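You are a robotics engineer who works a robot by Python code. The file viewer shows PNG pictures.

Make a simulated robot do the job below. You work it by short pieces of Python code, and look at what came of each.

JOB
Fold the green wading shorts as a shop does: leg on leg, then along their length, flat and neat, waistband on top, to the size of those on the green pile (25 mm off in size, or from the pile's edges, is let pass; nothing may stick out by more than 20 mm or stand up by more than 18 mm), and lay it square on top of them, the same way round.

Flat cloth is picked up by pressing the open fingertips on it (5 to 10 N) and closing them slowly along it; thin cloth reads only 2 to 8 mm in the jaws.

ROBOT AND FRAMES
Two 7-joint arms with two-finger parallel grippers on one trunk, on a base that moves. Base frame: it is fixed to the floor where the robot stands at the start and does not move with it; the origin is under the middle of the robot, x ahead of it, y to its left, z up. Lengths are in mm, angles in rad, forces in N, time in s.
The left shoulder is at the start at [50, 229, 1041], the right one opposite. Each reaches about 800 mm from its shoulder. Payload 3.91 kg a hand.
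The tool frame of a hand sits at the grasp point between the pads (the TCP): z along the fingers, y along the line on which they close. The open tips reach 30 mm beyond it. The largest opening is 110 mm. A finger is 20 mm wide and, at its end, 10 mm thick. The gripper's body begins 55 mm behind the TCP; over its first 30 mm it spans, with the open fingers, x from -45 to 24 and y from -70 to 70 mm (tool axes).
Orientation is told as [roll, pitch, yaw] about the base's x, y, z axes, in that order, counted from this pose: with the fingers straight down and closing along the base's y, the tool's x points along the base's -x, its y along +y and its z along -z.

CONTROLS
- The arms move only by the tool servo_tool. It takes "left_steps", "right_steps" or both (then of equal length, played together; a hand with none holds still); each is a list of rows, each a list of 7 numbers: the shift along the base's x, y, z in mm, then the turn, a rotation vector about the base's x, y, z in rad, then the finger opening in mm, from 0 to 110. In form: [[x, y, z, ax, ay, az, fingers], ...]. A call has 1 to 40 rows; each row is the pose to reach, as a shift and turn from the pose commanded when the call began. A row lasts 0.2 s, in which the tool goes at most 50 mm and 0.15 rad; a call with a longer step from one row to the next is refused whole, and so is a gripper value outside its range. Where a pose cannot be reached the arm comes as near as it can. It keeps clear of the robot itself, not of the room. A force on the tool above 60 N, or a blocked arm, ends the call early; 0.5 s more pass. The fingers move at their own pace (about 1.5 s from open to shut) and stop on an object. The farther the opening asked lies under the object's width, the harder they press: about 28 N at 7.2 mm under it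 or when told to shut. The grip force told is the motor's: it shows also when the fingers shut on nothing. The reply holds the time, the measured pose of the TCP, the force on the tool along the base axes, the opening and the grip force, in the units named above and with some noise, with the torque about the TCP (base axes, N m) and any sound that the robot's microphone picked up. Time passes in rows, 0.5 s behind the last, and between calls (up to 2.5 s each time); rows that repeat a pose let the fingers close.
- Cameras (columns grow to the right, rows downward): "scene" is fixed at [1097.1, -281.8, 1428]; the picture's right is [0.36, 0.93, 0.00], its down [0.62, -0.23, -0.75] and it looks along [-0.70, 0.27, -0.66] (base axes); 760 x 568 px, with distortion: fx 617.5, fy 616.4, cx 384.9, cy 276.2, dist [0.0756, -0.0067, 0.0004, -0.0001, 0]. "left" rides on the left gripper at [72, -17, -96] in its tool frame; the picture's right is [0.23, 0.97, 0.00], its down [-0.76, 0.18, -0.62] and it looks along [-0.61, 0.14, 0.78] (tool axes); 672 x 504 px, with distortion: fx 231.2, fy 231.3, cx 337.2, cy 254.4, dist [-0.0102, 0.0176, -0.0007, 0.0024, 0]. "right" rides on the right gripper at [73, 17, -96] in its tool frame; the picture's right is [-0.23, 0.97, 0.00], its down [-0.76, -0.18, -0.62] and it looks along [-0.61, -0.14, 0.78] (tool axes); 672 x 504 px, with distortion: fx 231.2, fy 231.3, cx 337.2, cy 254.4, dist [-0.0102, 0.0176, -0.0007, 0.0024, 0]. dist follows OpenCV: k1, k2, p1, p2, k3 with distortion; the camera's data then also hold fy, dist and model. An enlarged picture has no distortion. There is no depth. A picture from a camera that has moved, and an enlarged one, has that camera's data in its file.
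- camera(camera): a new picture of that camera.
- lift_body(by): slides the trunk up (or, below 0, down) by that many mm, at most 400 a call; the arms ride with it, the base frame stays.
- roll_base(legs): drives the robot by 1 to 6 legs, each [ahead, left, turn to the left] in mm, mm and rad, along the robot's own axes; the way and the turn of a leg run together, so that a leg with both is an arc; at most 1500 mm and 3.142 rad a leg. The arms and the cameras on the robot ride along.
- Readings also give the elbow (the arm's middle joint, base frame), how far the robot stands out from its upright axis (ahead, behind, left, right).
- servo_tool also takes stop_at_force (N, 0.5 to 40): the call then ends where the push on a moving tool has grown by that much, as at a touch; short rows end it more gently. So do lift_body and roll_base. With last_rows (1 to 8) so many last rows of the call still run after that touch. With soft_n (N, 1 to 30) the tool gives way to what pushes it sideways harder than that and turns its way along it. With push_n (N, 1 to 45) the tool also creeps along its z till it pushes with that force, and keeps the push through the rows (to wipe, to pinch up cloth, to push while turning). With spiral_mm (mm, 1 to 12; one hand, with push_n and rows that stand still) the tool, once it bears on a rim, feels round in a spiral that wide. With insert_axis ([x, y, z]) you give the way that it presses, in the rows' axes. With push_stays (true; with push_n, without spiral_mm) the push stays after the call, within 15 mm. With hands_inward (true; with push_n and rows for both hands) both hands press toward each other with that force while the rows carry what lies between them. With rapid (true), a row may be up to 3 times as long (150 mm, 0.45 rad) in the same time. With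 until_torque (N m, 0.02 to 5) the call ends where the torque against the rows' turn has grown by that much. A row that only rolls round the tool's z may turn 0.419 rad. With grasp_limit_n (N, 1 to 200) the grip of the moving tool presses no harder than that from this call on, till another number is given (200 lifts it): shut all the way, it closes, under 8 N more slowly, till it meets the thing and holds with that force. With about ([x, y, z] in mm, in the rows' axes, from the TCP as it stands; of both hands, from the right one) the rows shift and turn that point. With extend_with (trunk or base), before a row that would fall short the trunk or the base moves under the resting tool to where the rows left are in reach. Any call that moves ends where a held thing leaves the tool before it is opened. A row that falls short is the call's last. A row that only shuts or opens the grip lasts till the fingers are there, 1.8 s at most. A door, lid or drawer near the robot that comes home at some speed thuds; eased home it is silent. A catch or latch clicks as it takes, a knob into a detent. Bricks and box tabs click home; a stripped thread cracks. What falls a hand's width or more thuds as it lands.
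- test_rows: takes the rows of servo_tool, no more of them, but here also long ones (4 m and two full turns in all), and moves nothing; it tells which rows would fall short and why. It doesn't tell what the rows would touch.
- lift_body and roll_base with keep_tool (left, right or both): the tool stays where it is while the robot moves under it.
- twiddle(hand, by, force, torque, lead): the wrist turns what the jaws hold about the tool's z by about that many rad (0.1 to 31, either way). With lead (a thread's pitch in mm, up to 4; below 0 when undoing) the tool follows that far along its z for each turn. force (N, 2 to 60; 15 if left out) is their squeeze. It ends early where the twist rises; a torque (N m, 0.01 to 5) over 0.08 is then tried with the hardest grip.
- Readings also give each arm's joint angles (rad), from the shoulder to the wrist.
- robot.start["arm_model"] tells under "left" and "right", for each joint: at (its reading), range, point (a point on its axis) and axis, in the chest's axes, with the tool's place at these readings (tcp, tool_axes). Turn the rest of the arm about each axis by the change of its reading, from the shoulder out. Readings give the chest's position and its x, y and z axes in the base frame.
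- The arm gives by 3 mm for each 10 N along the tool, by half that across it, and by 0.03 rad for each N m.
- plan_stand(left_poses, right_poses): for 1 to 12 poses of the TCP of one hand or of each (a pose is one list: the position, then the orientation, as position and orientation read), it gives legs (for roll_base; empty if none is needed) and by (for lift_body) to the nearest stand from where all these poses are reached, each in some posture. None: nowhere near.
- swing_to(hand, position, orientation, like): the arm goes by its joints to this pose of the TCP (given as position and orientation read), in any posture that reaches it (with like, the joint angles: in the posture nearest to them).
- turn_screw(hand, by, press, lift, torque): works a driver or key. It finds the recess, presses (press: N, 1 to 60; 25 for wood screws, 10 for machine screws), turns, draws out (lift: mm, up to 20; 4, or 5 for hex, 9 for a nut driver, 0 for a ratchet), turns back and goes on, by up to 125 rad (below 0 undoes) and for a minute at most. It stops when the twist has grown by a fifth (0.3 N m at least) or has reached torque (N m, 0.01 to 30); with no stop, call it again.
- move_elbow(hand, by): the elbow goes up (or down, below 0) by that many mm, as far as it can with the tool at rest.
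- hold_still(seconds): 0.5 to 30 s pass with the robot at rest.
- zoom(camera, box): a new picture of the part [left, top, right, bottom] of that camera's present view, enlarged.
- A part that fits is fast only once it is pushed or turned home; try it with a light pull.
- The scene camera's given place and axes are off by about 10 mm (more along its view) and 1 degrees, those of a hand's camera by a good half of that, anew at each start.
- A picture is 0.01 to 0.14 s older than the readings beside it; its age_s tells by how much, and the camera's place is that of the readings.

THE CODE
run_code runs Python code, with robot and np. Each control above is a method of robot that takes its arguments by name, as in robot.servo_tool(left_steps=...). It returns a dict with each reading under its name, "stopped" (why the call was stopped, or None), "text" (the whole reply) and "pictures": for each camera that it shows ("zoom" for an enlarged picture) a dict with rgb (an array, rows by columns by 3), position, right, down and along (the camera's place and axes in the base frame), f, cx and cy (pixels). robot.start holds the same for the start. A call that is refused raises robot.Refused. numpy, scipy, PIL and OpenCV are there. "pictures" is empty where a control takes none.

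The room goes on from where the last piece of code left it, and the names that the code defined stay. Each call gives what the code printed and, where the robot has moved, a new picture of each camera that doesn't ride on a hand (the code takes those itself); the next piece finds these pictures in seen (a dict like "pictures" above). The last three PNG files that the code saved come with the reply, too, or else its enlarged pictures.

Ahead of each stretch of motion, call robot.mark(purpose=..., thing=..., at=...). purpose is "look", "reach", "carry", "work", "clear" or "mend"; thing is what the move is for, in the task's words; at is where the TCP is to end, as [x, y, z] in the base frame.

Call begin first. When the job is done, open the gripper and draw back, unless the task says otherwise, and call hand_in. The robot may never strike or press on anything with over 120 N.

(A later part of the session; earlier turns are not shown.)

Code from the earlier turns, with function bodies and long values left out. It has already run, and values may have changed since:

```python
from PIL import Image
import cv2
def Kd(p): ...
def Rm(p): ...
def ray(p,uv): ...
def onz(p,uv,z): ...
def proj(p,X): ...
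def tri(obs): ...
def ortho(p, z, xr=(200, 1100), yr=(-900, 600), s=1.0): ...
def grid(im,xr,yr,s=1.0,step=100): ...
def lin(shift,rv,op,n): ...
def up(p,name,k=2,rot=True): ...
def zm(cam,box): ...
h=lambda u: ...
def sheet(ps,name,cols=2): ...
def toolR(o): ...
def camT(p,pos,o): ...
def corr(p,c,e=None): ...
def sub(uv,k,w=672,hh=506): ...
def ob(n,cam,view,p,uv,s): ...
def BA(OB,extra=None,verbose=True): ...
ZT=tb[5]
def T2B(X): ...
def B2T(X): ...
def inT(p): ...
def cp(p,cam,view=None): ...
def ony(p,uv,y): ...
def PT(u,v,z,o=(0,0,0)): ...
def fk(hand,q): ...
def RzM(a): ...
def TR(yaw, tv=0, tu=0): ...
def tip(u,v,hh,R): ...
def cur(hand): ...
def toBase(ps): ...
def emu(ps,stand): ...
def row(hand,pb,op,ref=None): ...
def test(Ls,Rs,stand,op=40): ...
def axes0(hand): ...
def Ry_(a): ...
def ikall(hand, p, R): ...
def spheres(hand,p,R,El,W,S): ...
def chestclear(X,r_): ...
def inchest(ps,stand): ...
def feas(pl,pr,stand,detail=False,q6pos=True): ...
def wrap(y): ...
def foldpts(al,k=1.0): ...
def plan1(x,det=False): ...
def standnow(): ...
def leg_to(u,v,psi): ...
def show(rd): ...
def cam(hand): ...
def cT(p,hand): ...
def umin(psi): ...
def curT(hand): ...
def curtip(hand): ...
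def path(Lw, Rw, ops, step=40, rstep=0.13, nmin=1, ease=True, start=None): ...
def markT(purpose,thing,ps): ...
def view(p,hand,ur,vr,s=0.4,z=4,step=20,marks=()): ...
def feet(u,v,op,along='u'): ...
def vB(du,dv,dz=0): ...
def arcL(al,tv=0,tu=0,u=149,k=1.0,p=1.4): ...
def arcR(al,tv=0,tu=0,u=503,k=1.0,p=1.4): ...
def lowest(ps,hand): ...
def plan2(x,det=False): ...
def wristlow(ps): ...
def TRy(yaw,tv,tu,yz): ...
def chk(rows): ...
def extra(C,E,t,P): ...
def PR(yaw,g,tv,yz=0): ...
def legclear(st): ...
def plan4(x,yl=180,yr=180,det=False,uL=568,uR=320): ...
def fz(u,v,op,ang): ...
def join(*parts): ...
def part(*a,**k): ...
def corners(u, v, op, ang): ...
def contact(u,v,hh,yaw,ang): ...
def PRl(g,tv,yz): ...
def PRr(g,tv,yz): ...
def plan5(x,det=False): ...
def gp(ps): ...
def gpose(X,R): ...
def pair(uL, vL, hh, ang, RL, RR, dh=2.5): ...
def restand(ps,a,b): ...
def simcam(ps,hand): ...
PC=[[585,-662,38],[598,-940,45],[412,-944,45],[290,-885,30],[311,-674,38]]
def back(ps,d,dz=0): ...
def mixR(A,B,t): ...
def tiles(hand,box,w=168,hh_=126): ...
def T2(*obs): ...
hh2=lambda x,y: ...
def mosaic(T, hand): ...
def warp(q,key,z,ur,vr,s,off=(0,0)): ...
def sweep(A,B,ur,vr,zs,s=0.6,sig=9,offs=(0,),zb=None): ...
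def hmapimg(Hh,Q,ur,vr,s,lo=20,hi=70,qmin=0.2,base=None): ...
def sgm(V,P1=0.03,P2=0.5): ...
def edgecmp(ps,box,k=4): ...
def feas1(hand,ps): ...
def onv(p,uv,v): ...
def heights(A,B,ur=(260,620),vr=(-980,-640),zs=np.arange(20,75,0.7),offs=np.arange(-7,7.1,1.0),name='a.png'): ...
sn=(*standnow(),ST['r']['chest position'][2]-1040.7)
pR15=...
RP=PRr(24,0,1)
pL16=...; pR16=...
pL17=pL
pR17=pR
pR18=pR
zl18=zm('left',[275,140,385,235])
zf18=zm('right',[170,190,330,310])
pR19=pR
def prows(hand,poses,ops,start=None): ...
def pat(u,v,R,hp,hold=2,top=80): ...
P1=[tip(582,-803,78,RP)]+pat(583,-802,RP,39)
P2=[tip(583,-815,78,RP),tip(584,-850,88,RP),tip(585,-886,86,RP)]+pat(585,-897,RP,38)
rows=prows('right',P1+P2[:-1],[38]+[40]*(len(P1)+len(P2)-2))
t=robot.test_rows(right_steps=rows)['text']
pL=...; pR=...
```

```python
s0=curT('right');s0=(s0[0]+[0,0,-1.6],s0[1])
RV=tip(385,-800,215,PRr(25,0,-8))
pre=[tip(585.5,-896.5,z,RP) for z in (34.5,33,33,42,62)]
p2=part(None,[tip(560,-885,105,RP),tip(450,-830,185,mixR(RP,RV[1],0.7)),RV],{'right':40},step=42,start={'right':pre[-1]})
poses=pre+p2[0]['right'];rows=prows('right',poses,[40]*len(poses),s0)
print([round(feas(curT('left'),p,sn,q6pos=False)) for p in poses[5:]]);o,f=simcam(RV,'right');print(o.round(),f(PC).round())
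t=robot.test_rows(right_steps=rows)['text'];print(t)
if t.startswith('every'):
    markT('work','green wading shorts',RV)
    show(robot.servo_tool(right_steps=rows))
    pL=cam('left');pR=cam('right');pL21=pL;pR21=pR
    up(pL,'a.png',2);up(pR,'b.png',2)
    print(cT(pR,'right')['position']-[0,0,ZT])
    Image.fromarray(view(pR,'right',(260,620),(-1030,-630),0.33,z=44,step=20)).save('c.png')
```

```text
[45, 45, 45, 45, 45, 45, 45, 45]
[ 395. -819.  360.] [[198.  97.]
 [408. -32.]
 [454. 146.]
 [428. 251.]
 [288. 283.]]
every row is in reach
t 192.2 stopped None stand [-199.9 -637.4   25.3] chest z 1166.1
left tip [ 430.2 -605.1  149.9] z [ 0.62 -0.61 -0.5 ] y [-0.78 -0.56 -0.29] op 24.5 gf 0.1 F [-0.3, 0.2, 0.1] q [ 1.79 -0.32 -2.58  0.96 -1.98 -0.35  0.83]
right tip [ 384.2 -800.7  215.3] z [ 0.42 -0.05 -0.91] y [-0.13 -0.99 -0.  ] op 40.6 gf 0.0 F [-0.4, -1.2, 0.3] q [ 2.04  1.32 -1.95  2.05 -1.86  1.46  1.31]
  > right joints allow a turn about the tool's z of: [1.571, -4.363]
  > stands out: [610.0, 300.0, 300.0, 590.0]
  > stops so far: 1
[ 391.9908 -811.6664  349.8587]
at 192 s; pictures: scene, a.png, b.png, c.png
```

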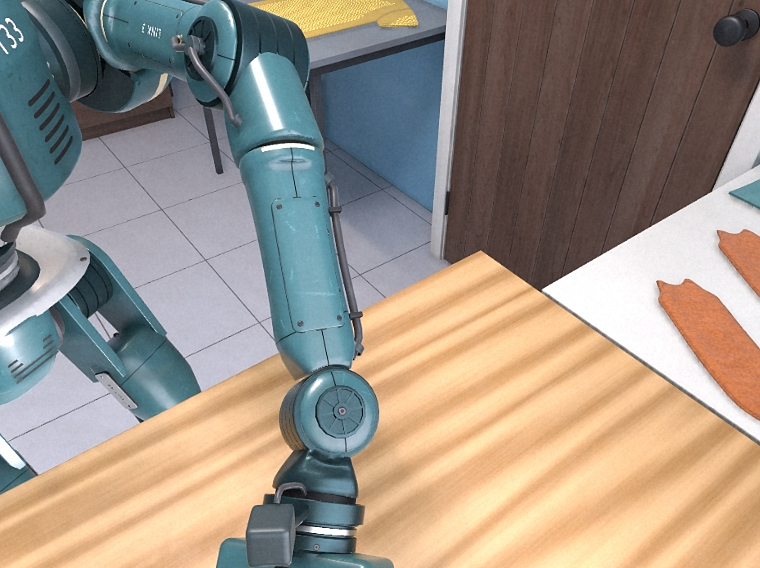

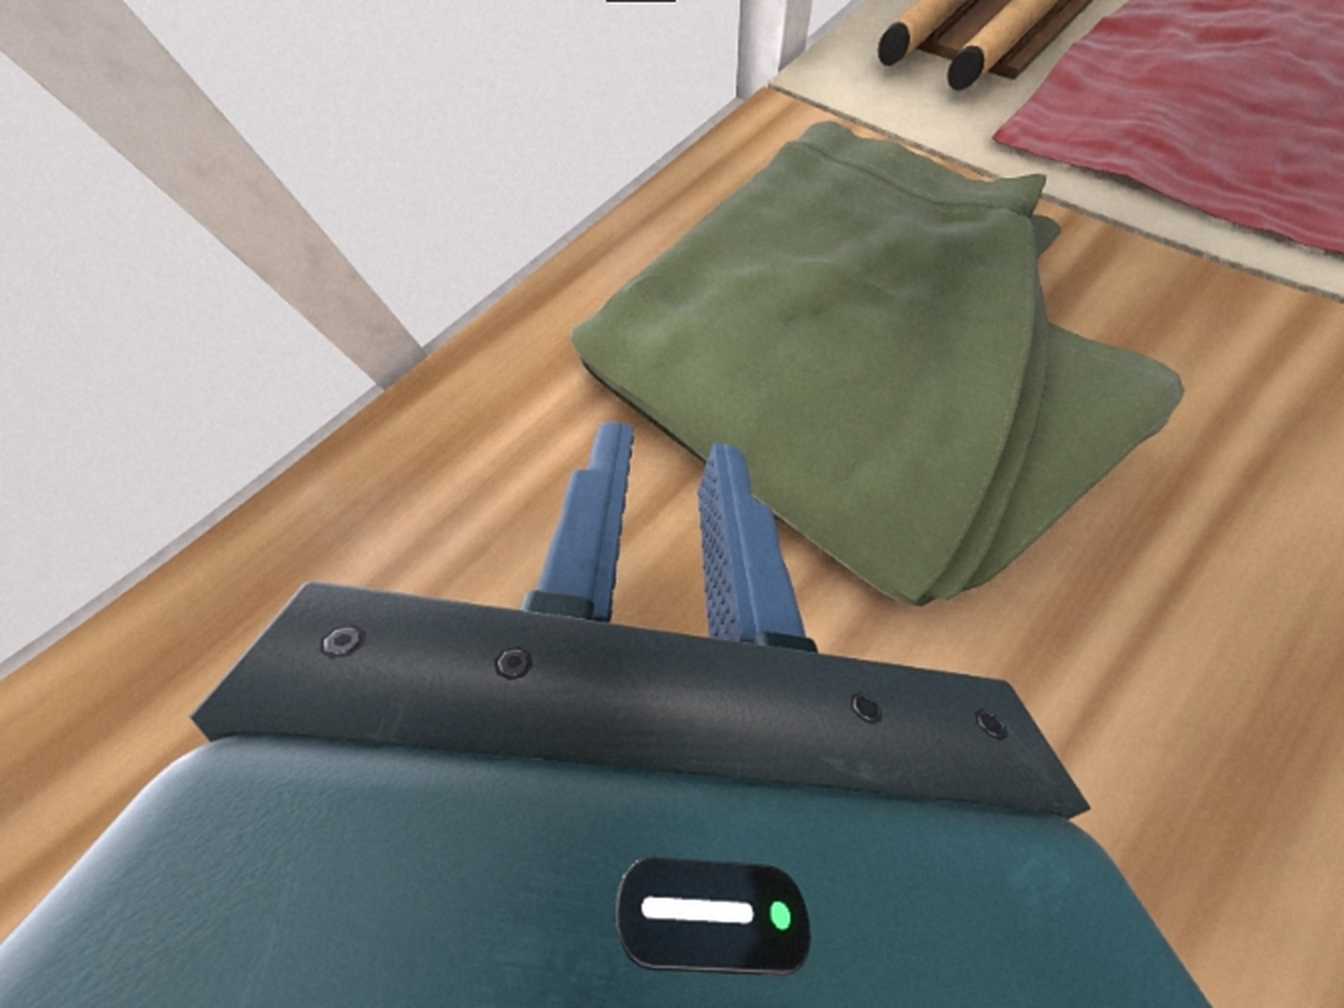

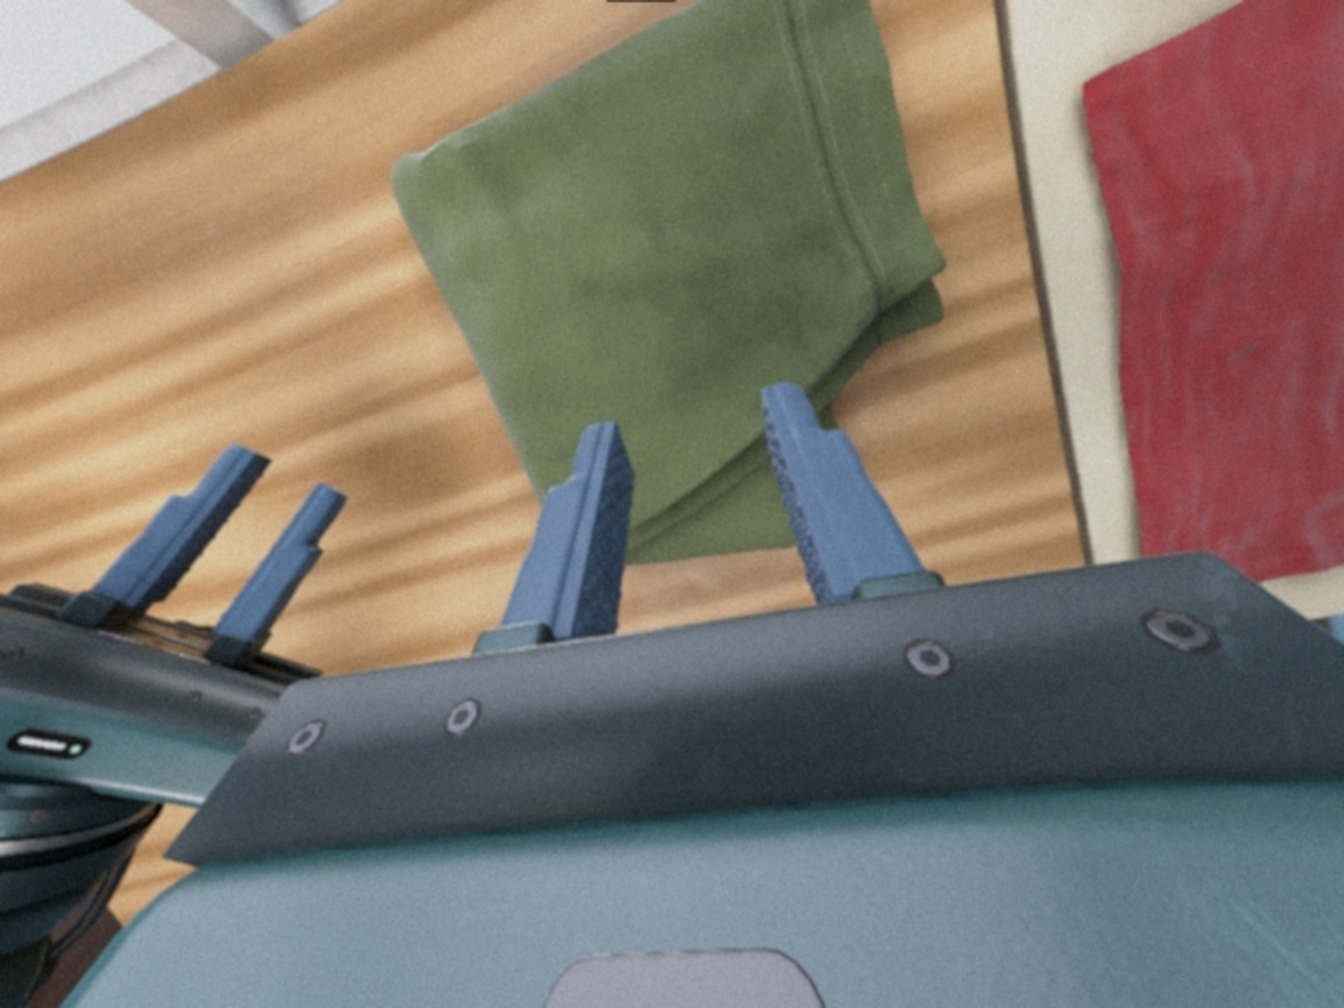

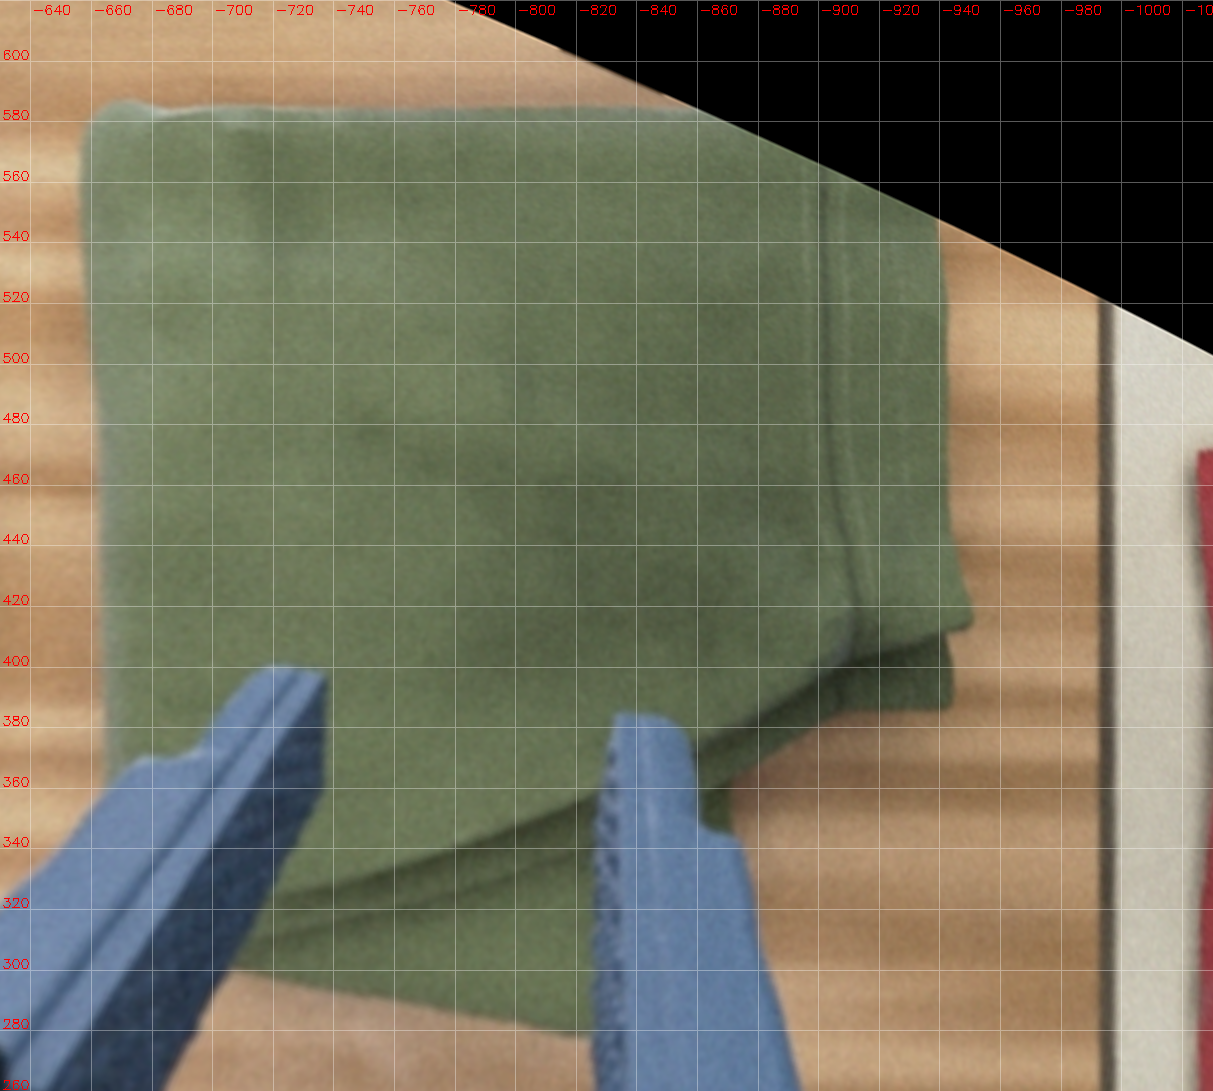

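```python
ML=mosaic(tiles('left',(270,35,610,315)),'left');MR=mosaic(tiles('right',(185,0,490,290)),'right')
H3,Q3=heights(ML,MR)
Image.fromarray(ML['rgb']).save('b.png');Image.fromarray(MR['rgb']).save('c.png')
```

```text
{-7.0: 2601.0, -6.0: 3290.0, -5.0: 5977.0, -4.0: 8272.0, -3.0: 4163.0, -2.0: 3655.0, -1.0: 3313.0, 0.0: 3234.0, 1.0: 2966.0, 2.0: 2638.0, 3.0: 2488.0, 4.0: 2390.0, 5.0: 2381.0, 6.0: 2289.0, 7.0: 2244.0}
[-4.0303 -0.0013  0.0013]
at 192 s; pictures: a.png, b.png, c.png
```

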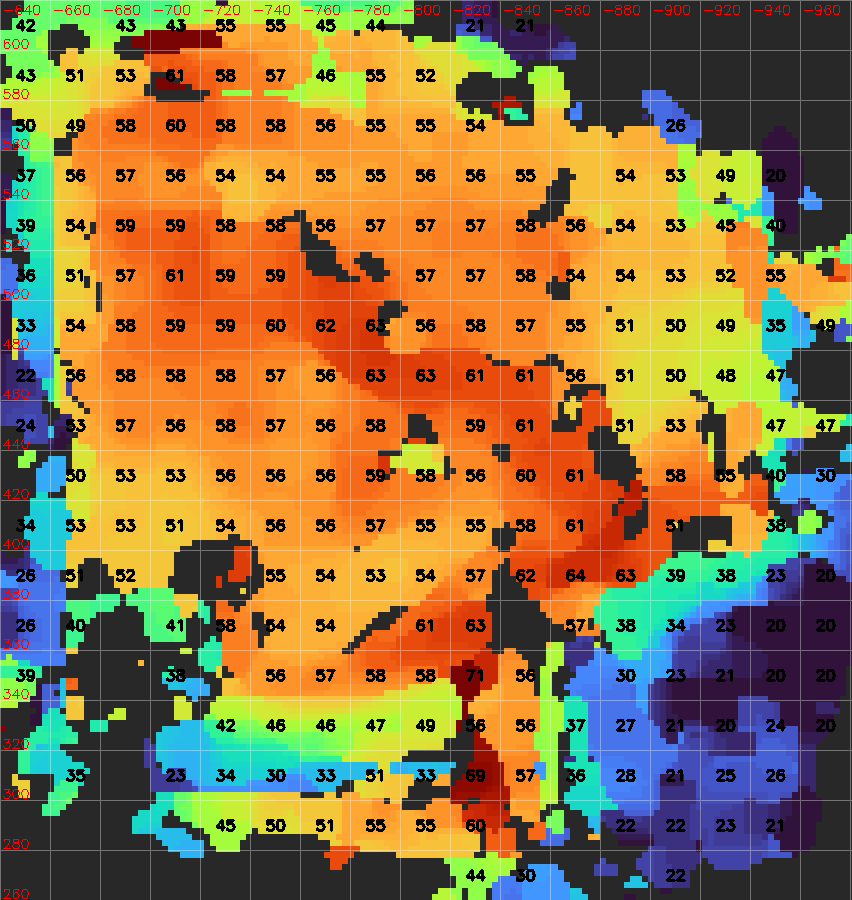

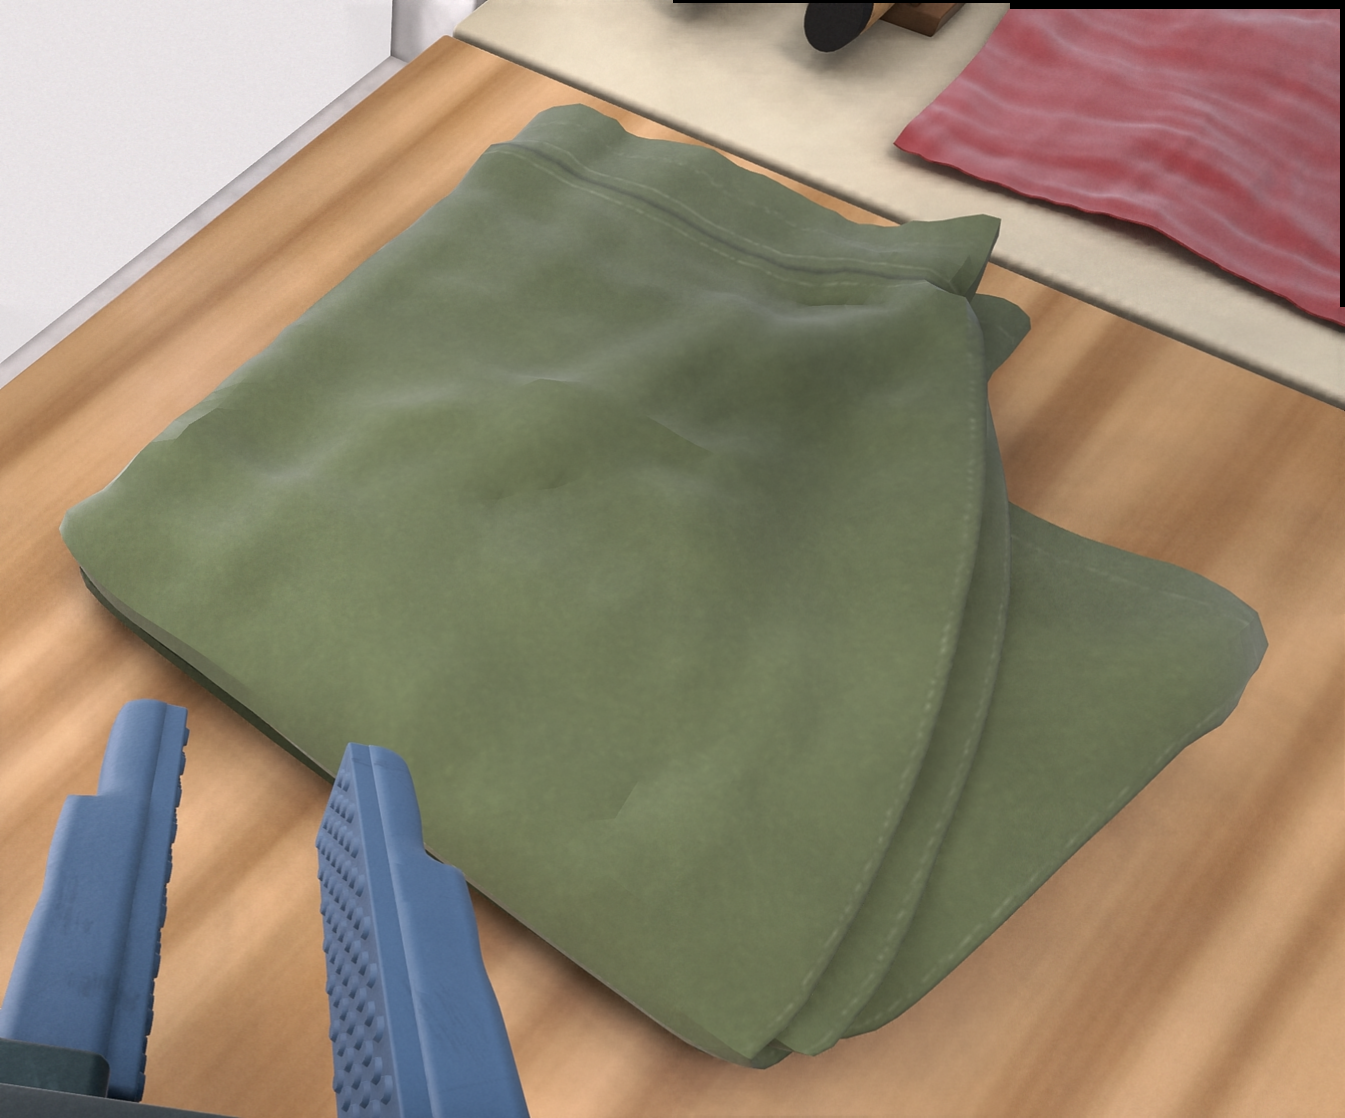

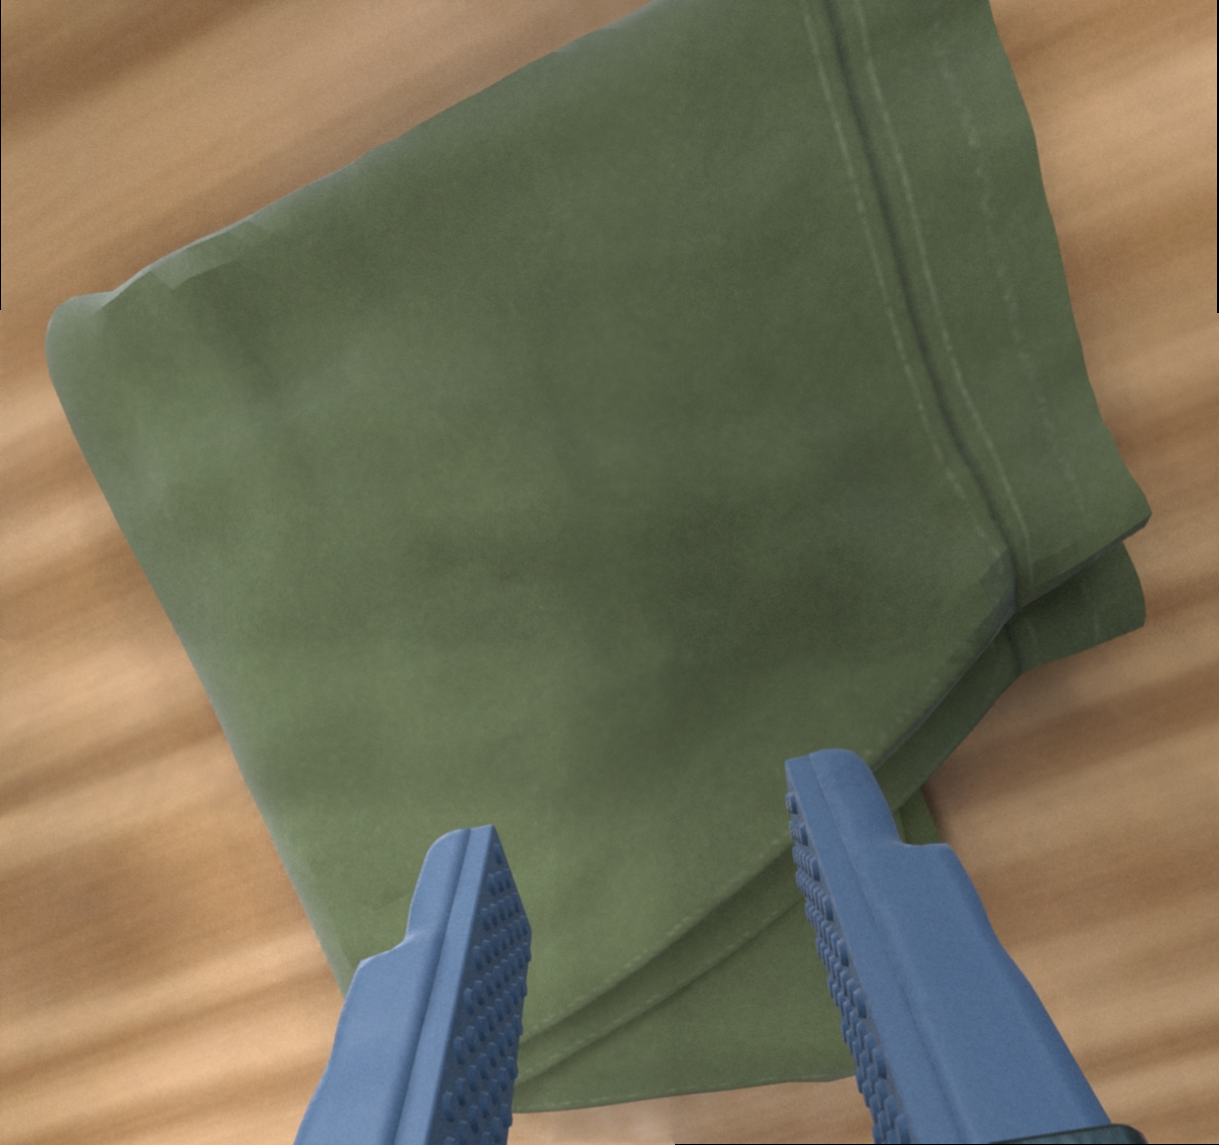

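```python
RS=PRr(20,0,17)
Rw_=[tip(352,-772,130,mixR(curT('right')[1],RS,0.7)),tip(337,-761,78,RS),tip(337,-761,66,RS)]
rows=path(None,Rw_,{'right':[40,32,28,28]},step=38)
print([round(feas(curT('left'),p,sn,q6pos=False)) for p in path.poses['right']],round(feas(curT('left'),tip(340,-735,33,RS),sn,q6pos=False)),feas(curT('left'),tip(340,-735,33,RS),sn,True,False))
t=robot.test_rows(**rows)['text'];print(t)
if t.startswith('every'):
    markT('reach','green wading shorts',tip(337,-761,36,RS))
    show(robot.servo_tool(**rows))
    pL=cam('left');pR=cam('right');pL22=pL;pR22=pR
    up(pL,'a.png',2);up(pR,'b.png',2)
    c0=np.array([328,-764]);dd=np.array([-np.sin(np.radians(17)),np.cos(np.radians(17))])
    Image.fromarray(view(pR,'right',(280,440),(-980,-640),0.27,z=44,step=10,marks=[[c0+dd*14,c0+dd*24],[c0-dd*14,c0-dd*24]])).save('c.png')
    print(cT(pR,'right')['position']-[0,0,ZT])
```

```text
[44, 44, 44, 44, 44, 44] 44 (44, {'L': 44, 'R': 176, 'gap': 84, 'DL': 561, 'DR': 357, 'qL': array([ 1.4 , -0.08, -1.69,  0.95,  1.9 , -0.37,  2.33]), 'qR': array([ 1.23,  1.21, -1.63,  2.03,  0.96, -1.12, -2.02])})
every row is in reach
t 193.9 stopped None stand [-199.9 -637.4   25.3] chest z 1167.4
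left tip [ 430.1 -605.1  150. ] z [ 0.62 -0.61 -0.5 ] y [-0.78 -0.56 -0.29] op 24.5 gf 0.1 F [-0.2, 0.2, 0.2] q [ 1.79 -0.32 -2.58  0.95 -1.98 -0.35  0.82]
right tip [ 337.4 -760.1   65.4] z [ 0.33  0.1  -0.94] y [ 0.29 -0.96  0.  ] op 27.6 gf 0.0 F [-0.3, -0.8, 0.6] q [ 1.75  1.27 -2.13  2.1  -2.07  1.03  1.13]
  > right joints allow a turn about the tool's z of: [1.92, -4.189]
  > stands out: [610.0, 300.0, 300.0, 590.0]
  > stops so far: 1
[ 360.3977 -761.8456  198.8649]
at 194 s; pictures: scene, a.png, b.png, c.png
```

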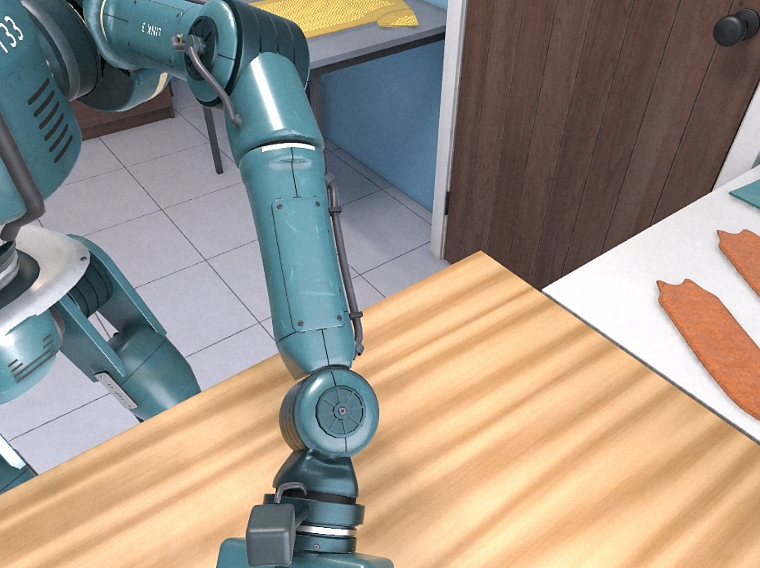

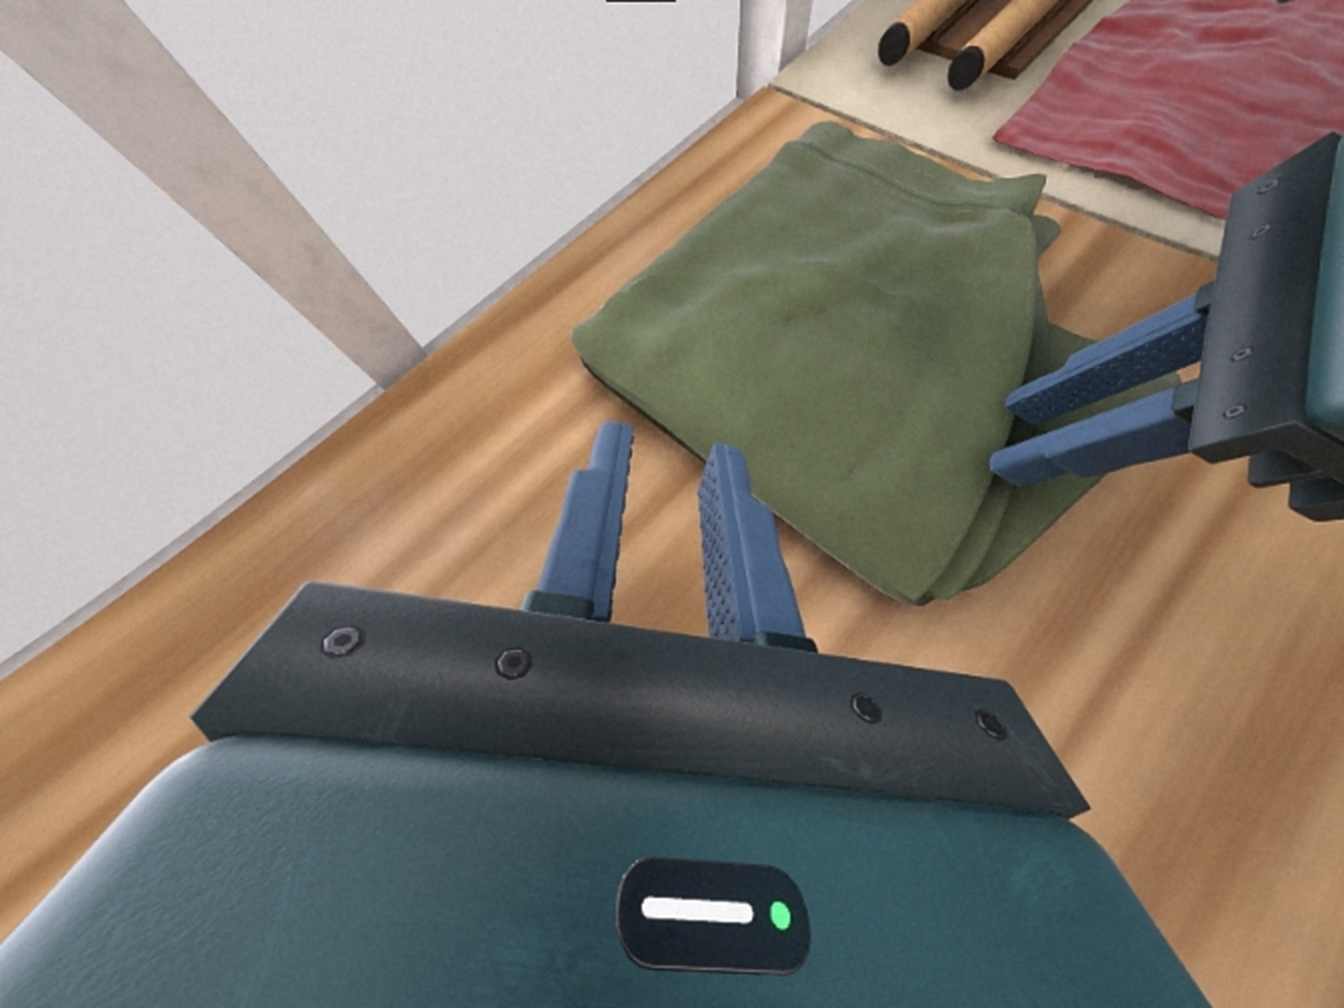

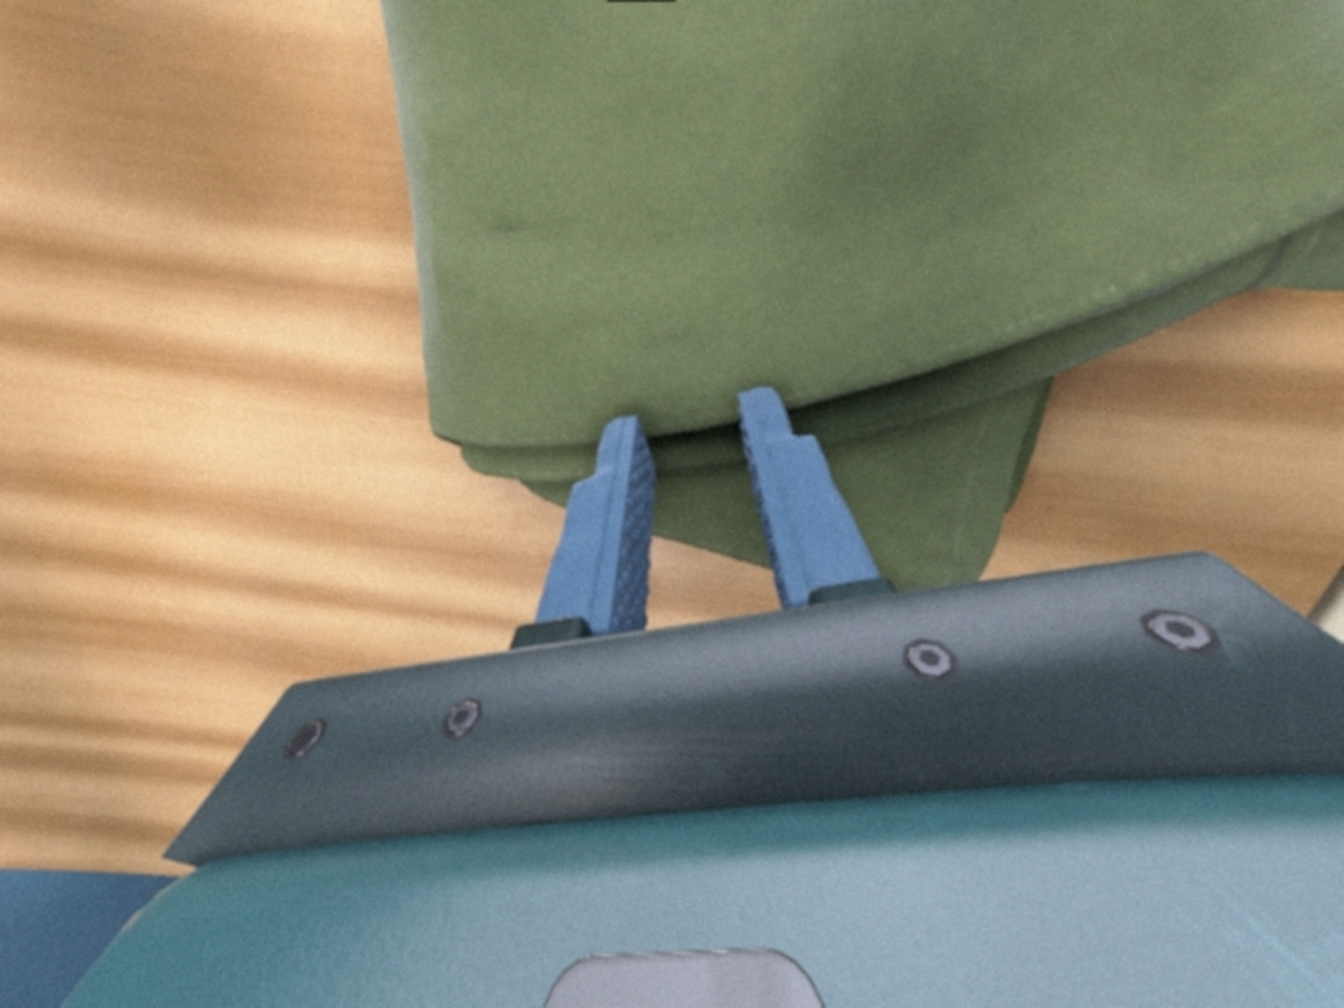

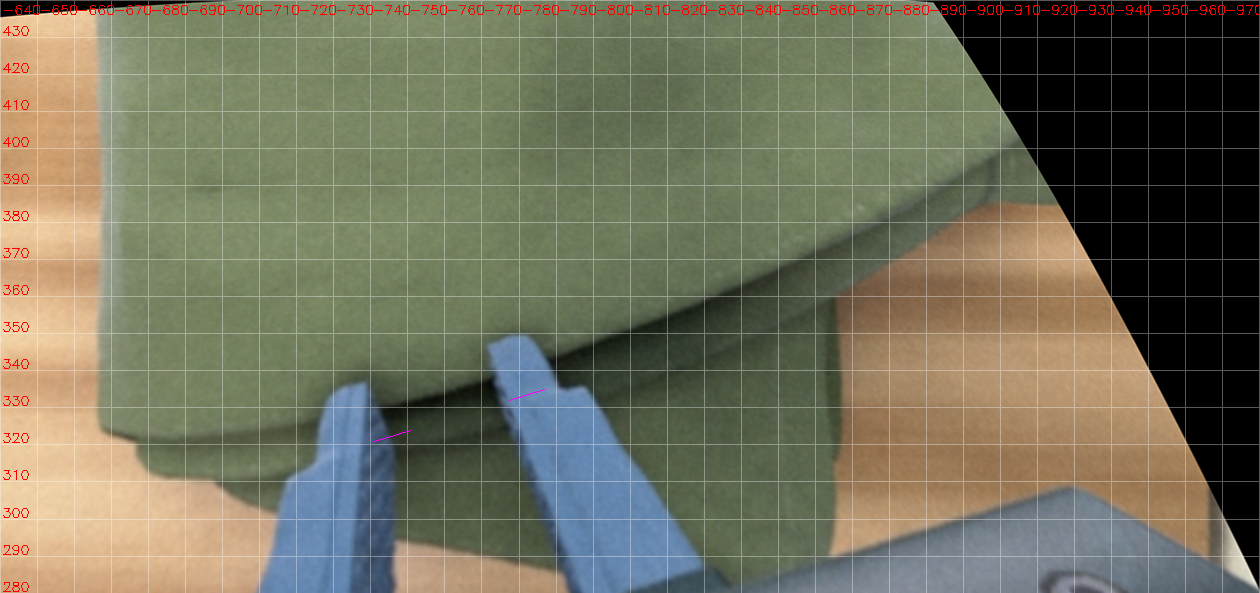

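```python
markT('work','green wading shorts',tip(341,-744,36,RS))
r=robot.servo_tool(right_steps=[[*vB(min(2,i),0,-5*i),0,0,0,28] for i in range(1,9)],stop_at_force=4)
show(r);pL23=cam('left');pR23=cam('right')
if r['stopped']:
    rows=[[*vB(0,0,-1.5),0,0,0,28]]+[[*vB(d*0.12,d,-1.5),0,0,0,28] for d in (2,5,8,11,14,16)]
    show(robot.servo_tool(right_steps=rows))
pL=cam('left');pR=cam('right');pL24=pL;pR24=pR
Image.fromarray(np.vstack([view(p,'right',(280,420),(-980,-640),0.27,z=44,step=10) for p in (pR23,pR24)])).save('b.png')
Image.fromarray(np.hstack([view(pL22,'left',(260,620),(-1000,-640),0.5,z=48),view(pL,'left',(260,620),(-1000,-640),0.5,z=48)])).save('c.png')
```

```text
t 195.7 stopped stopped in row 7 (right hand): the force on the tool changed by as much as was asked; the commanded pose now lies on the row's line, as far along as the tool got stand [-199.9 -637.4   25.3] chest z 1167.6
left tip [ 430.  -604.9  149.9] z [ 0.62 -0.61 -0.5 ] y [-0.78 -0.56 -0.29] op 24.5 gf 0.1 F [-0.5, 0.0, 0.0] q [ 1.79 -0.32 -2.58  0.95 -1.98 -0.35  0.82]
right tip [ 339.9 -760.2   44.1] z [ 0.33  0.1  -0.94] y [ 0.29 -0.96  0.01] op 27.4 gf 0.1 F [-0.3, -1.6, 2.3] q [ 1.68  1.25 -2.13  2.06 -2.12  0.99  1.16]
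  > right joints allow a turn about the tool's z of: [1.92, -4.189]
  > stands out: [610.0, 300.0, 300.0, 590.0]
  > stops so far: 1
  > stopped in row 7 (right hand): the force on the tool changed by as much as was asked; the commanded pose now lies on the row's line, as far along as the tool got
t 197.4 stopped None stand [-199.9 -637.4   25.3] chest z 1167.6
left tip [ 430.  -605.   150.1] z [ 0.62 -0.61 -0.5 ] y [-0.78 -0.56 -0.29] op 24.5 gf 0.0 F [-0.4, 0.1, 0.1] q [ 1.79 -0.32 -2.58  0.95 -1.98 -0.35  0.82]
right tip [ 341.7 -745.3   42. ] z [ 0.33  0.1  -0.94] y [ 0.29 -0.96  0.  ] op 27.6 gf 0.2 F [0.0, -2.7, 2.1] q [ 1.66  1.19 -2.12  2.04 -2.11  0.99  1.19]
  > right joints allow a turn about the tool's z of: [1.92, -4.189]
  > stands out: [610.0, 300.0, 300.0, 580.0]
  > stops so far: 1
at 198 s; pictures: scene, b.png, c.png
```

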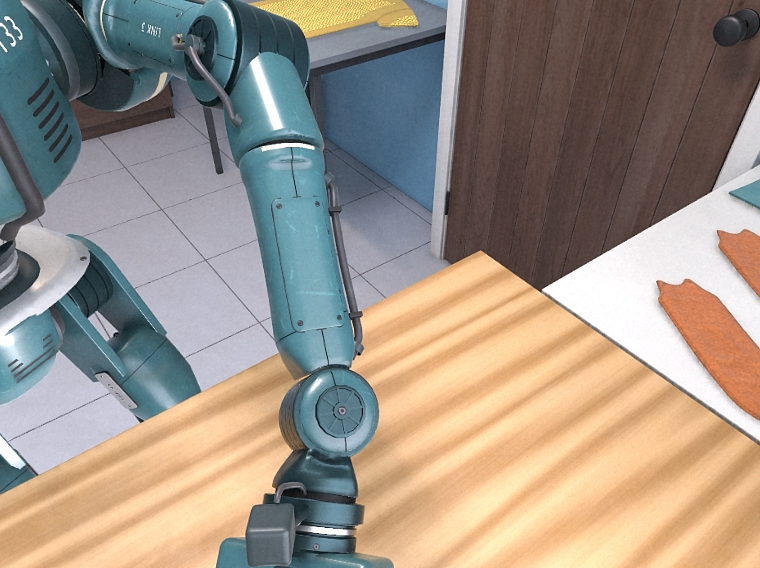

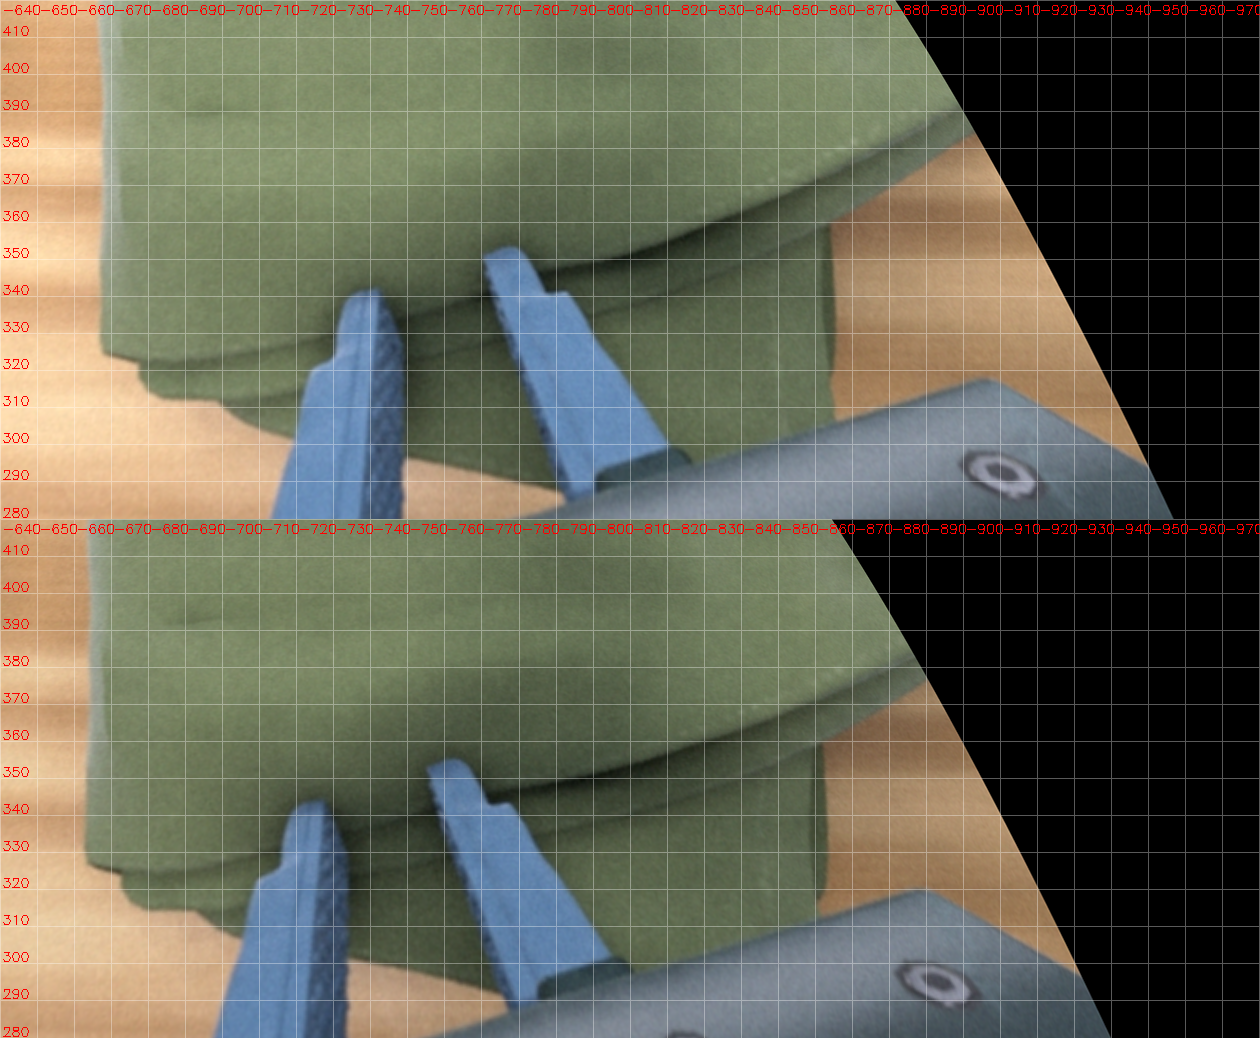

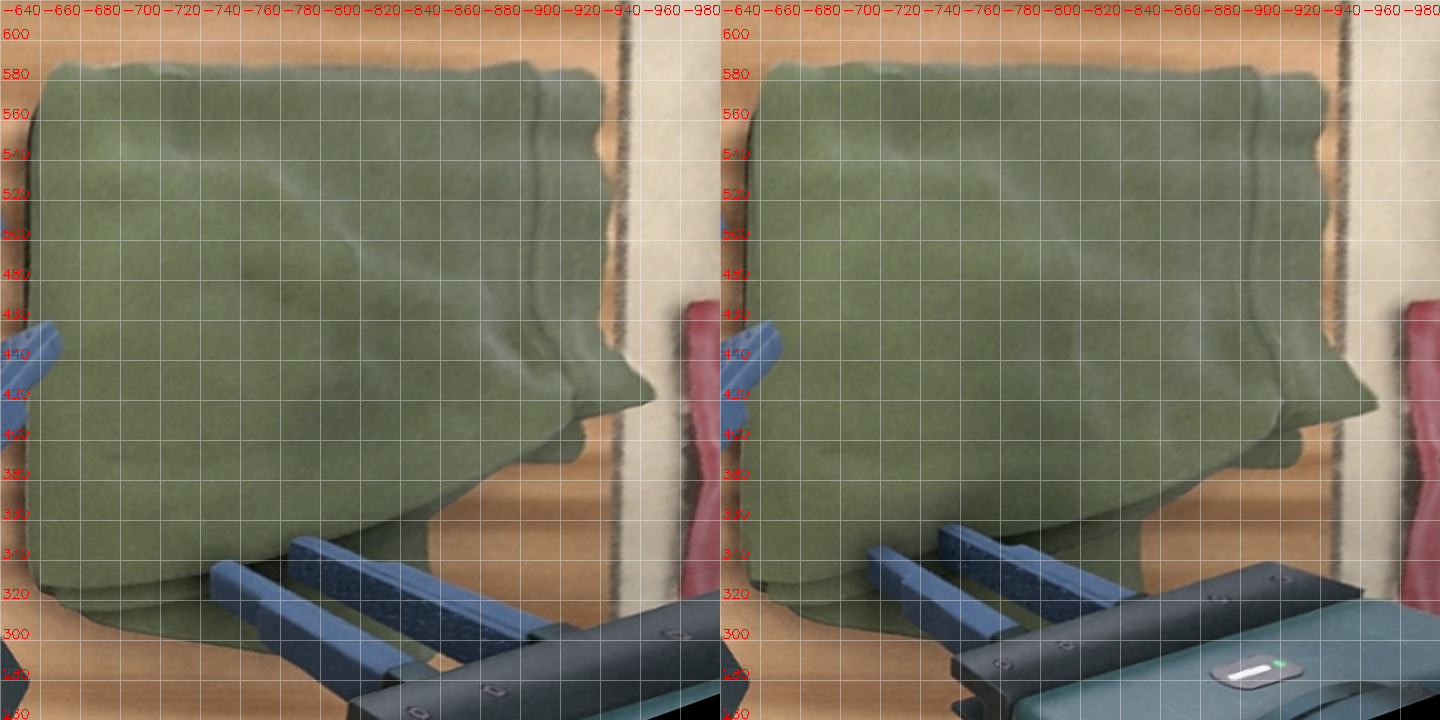

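```python
pL=cam('left');pR=cam('right')
print(curtip('right').round(1),curtip('left').round(1))
MLb=mosaic(tiles('left',(270,35,610,315)),'left')
def flow(A,B,pts,z=48,w=22,sr=22):
    ur=(260,620);vr=(-1000,-640);s=0.4
    a=warp(A,'bp',z,ur,vr,s);b=warp(B,'bp',z,ur,vr,s);out=[]
    for u,v in pts:
        i=int((ur[1]-u)/s);j=int((vr[1]-v)/s);k=int(w/2/s);m=int(sr/s)
        T=a[i-k:i+k,j-k:j+k];i0=max(i-k-m,0);j0=max(j-k-m,0);I=b[i0:i+k+m,j0:j+k+m]
        r=cv2.matchTemplate(I,T,cv2.TM_CCOEFF_NORMED);_,q,_,loc=cv2.minMaxLoc(r)
        out.append(((u,v),round(-(i0+loc[1]-(i-k))*s,1),round(-(j0+loc[0]-(j-k))*s,1),round(q,2)))
    return out
for o in flow(ML,MLb,[(u,v) for u in (350,400,450,500,550) for v in (-690,-760,-830,-900)]): print(o)
Image.fromarray(MLb['rgb']).save('a.png');up(pR,'b.png',2)
```

```text
[ 341.7 -745.3   42. ] [ 430.  -605.   150.1]
((350, -690), 2.0, 3.6, 0.53)
((350, -760), 13.2, -20.4, 0.54)
((350, -830), 6.4, -6.8, 0.8)
((350, -900), 0.0, 0.8, 0.79)
((400, -690), 3.2, 3.2, 0.8)
((400, -760), 1.2, 4.8, 0.62)
((400, -830), 20.8, 9.2, 0.29)
((400, -900), -3.2, 7.2, 0.74)
((450, -690), 2.4, 2.8, 0.74)
((450, -760), 0.8, 2.0, 0.49)
((450, -830), -2.0, 3.2, 0.86)
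((450, -900), -3.6, 1.2, 0.62)
((500, -690), 1.2, 2.4, 0.75)
((500, -760), 0.8, 1.2, 0.43)
((500, -830), -2.0, 2.0, 0.85)
((500, -900), -3.2, 1.6, 0.95)
((550, -690), 0.0, 1.6, 0.68)
((550, -760), 0.0, 0.8, 0.8)
((550, -830), -1.2, 0.4, 0.85)
((550, -900), -2.8, 0.0, 0.98)
at 198 s; pictures: a.png, b.png
```

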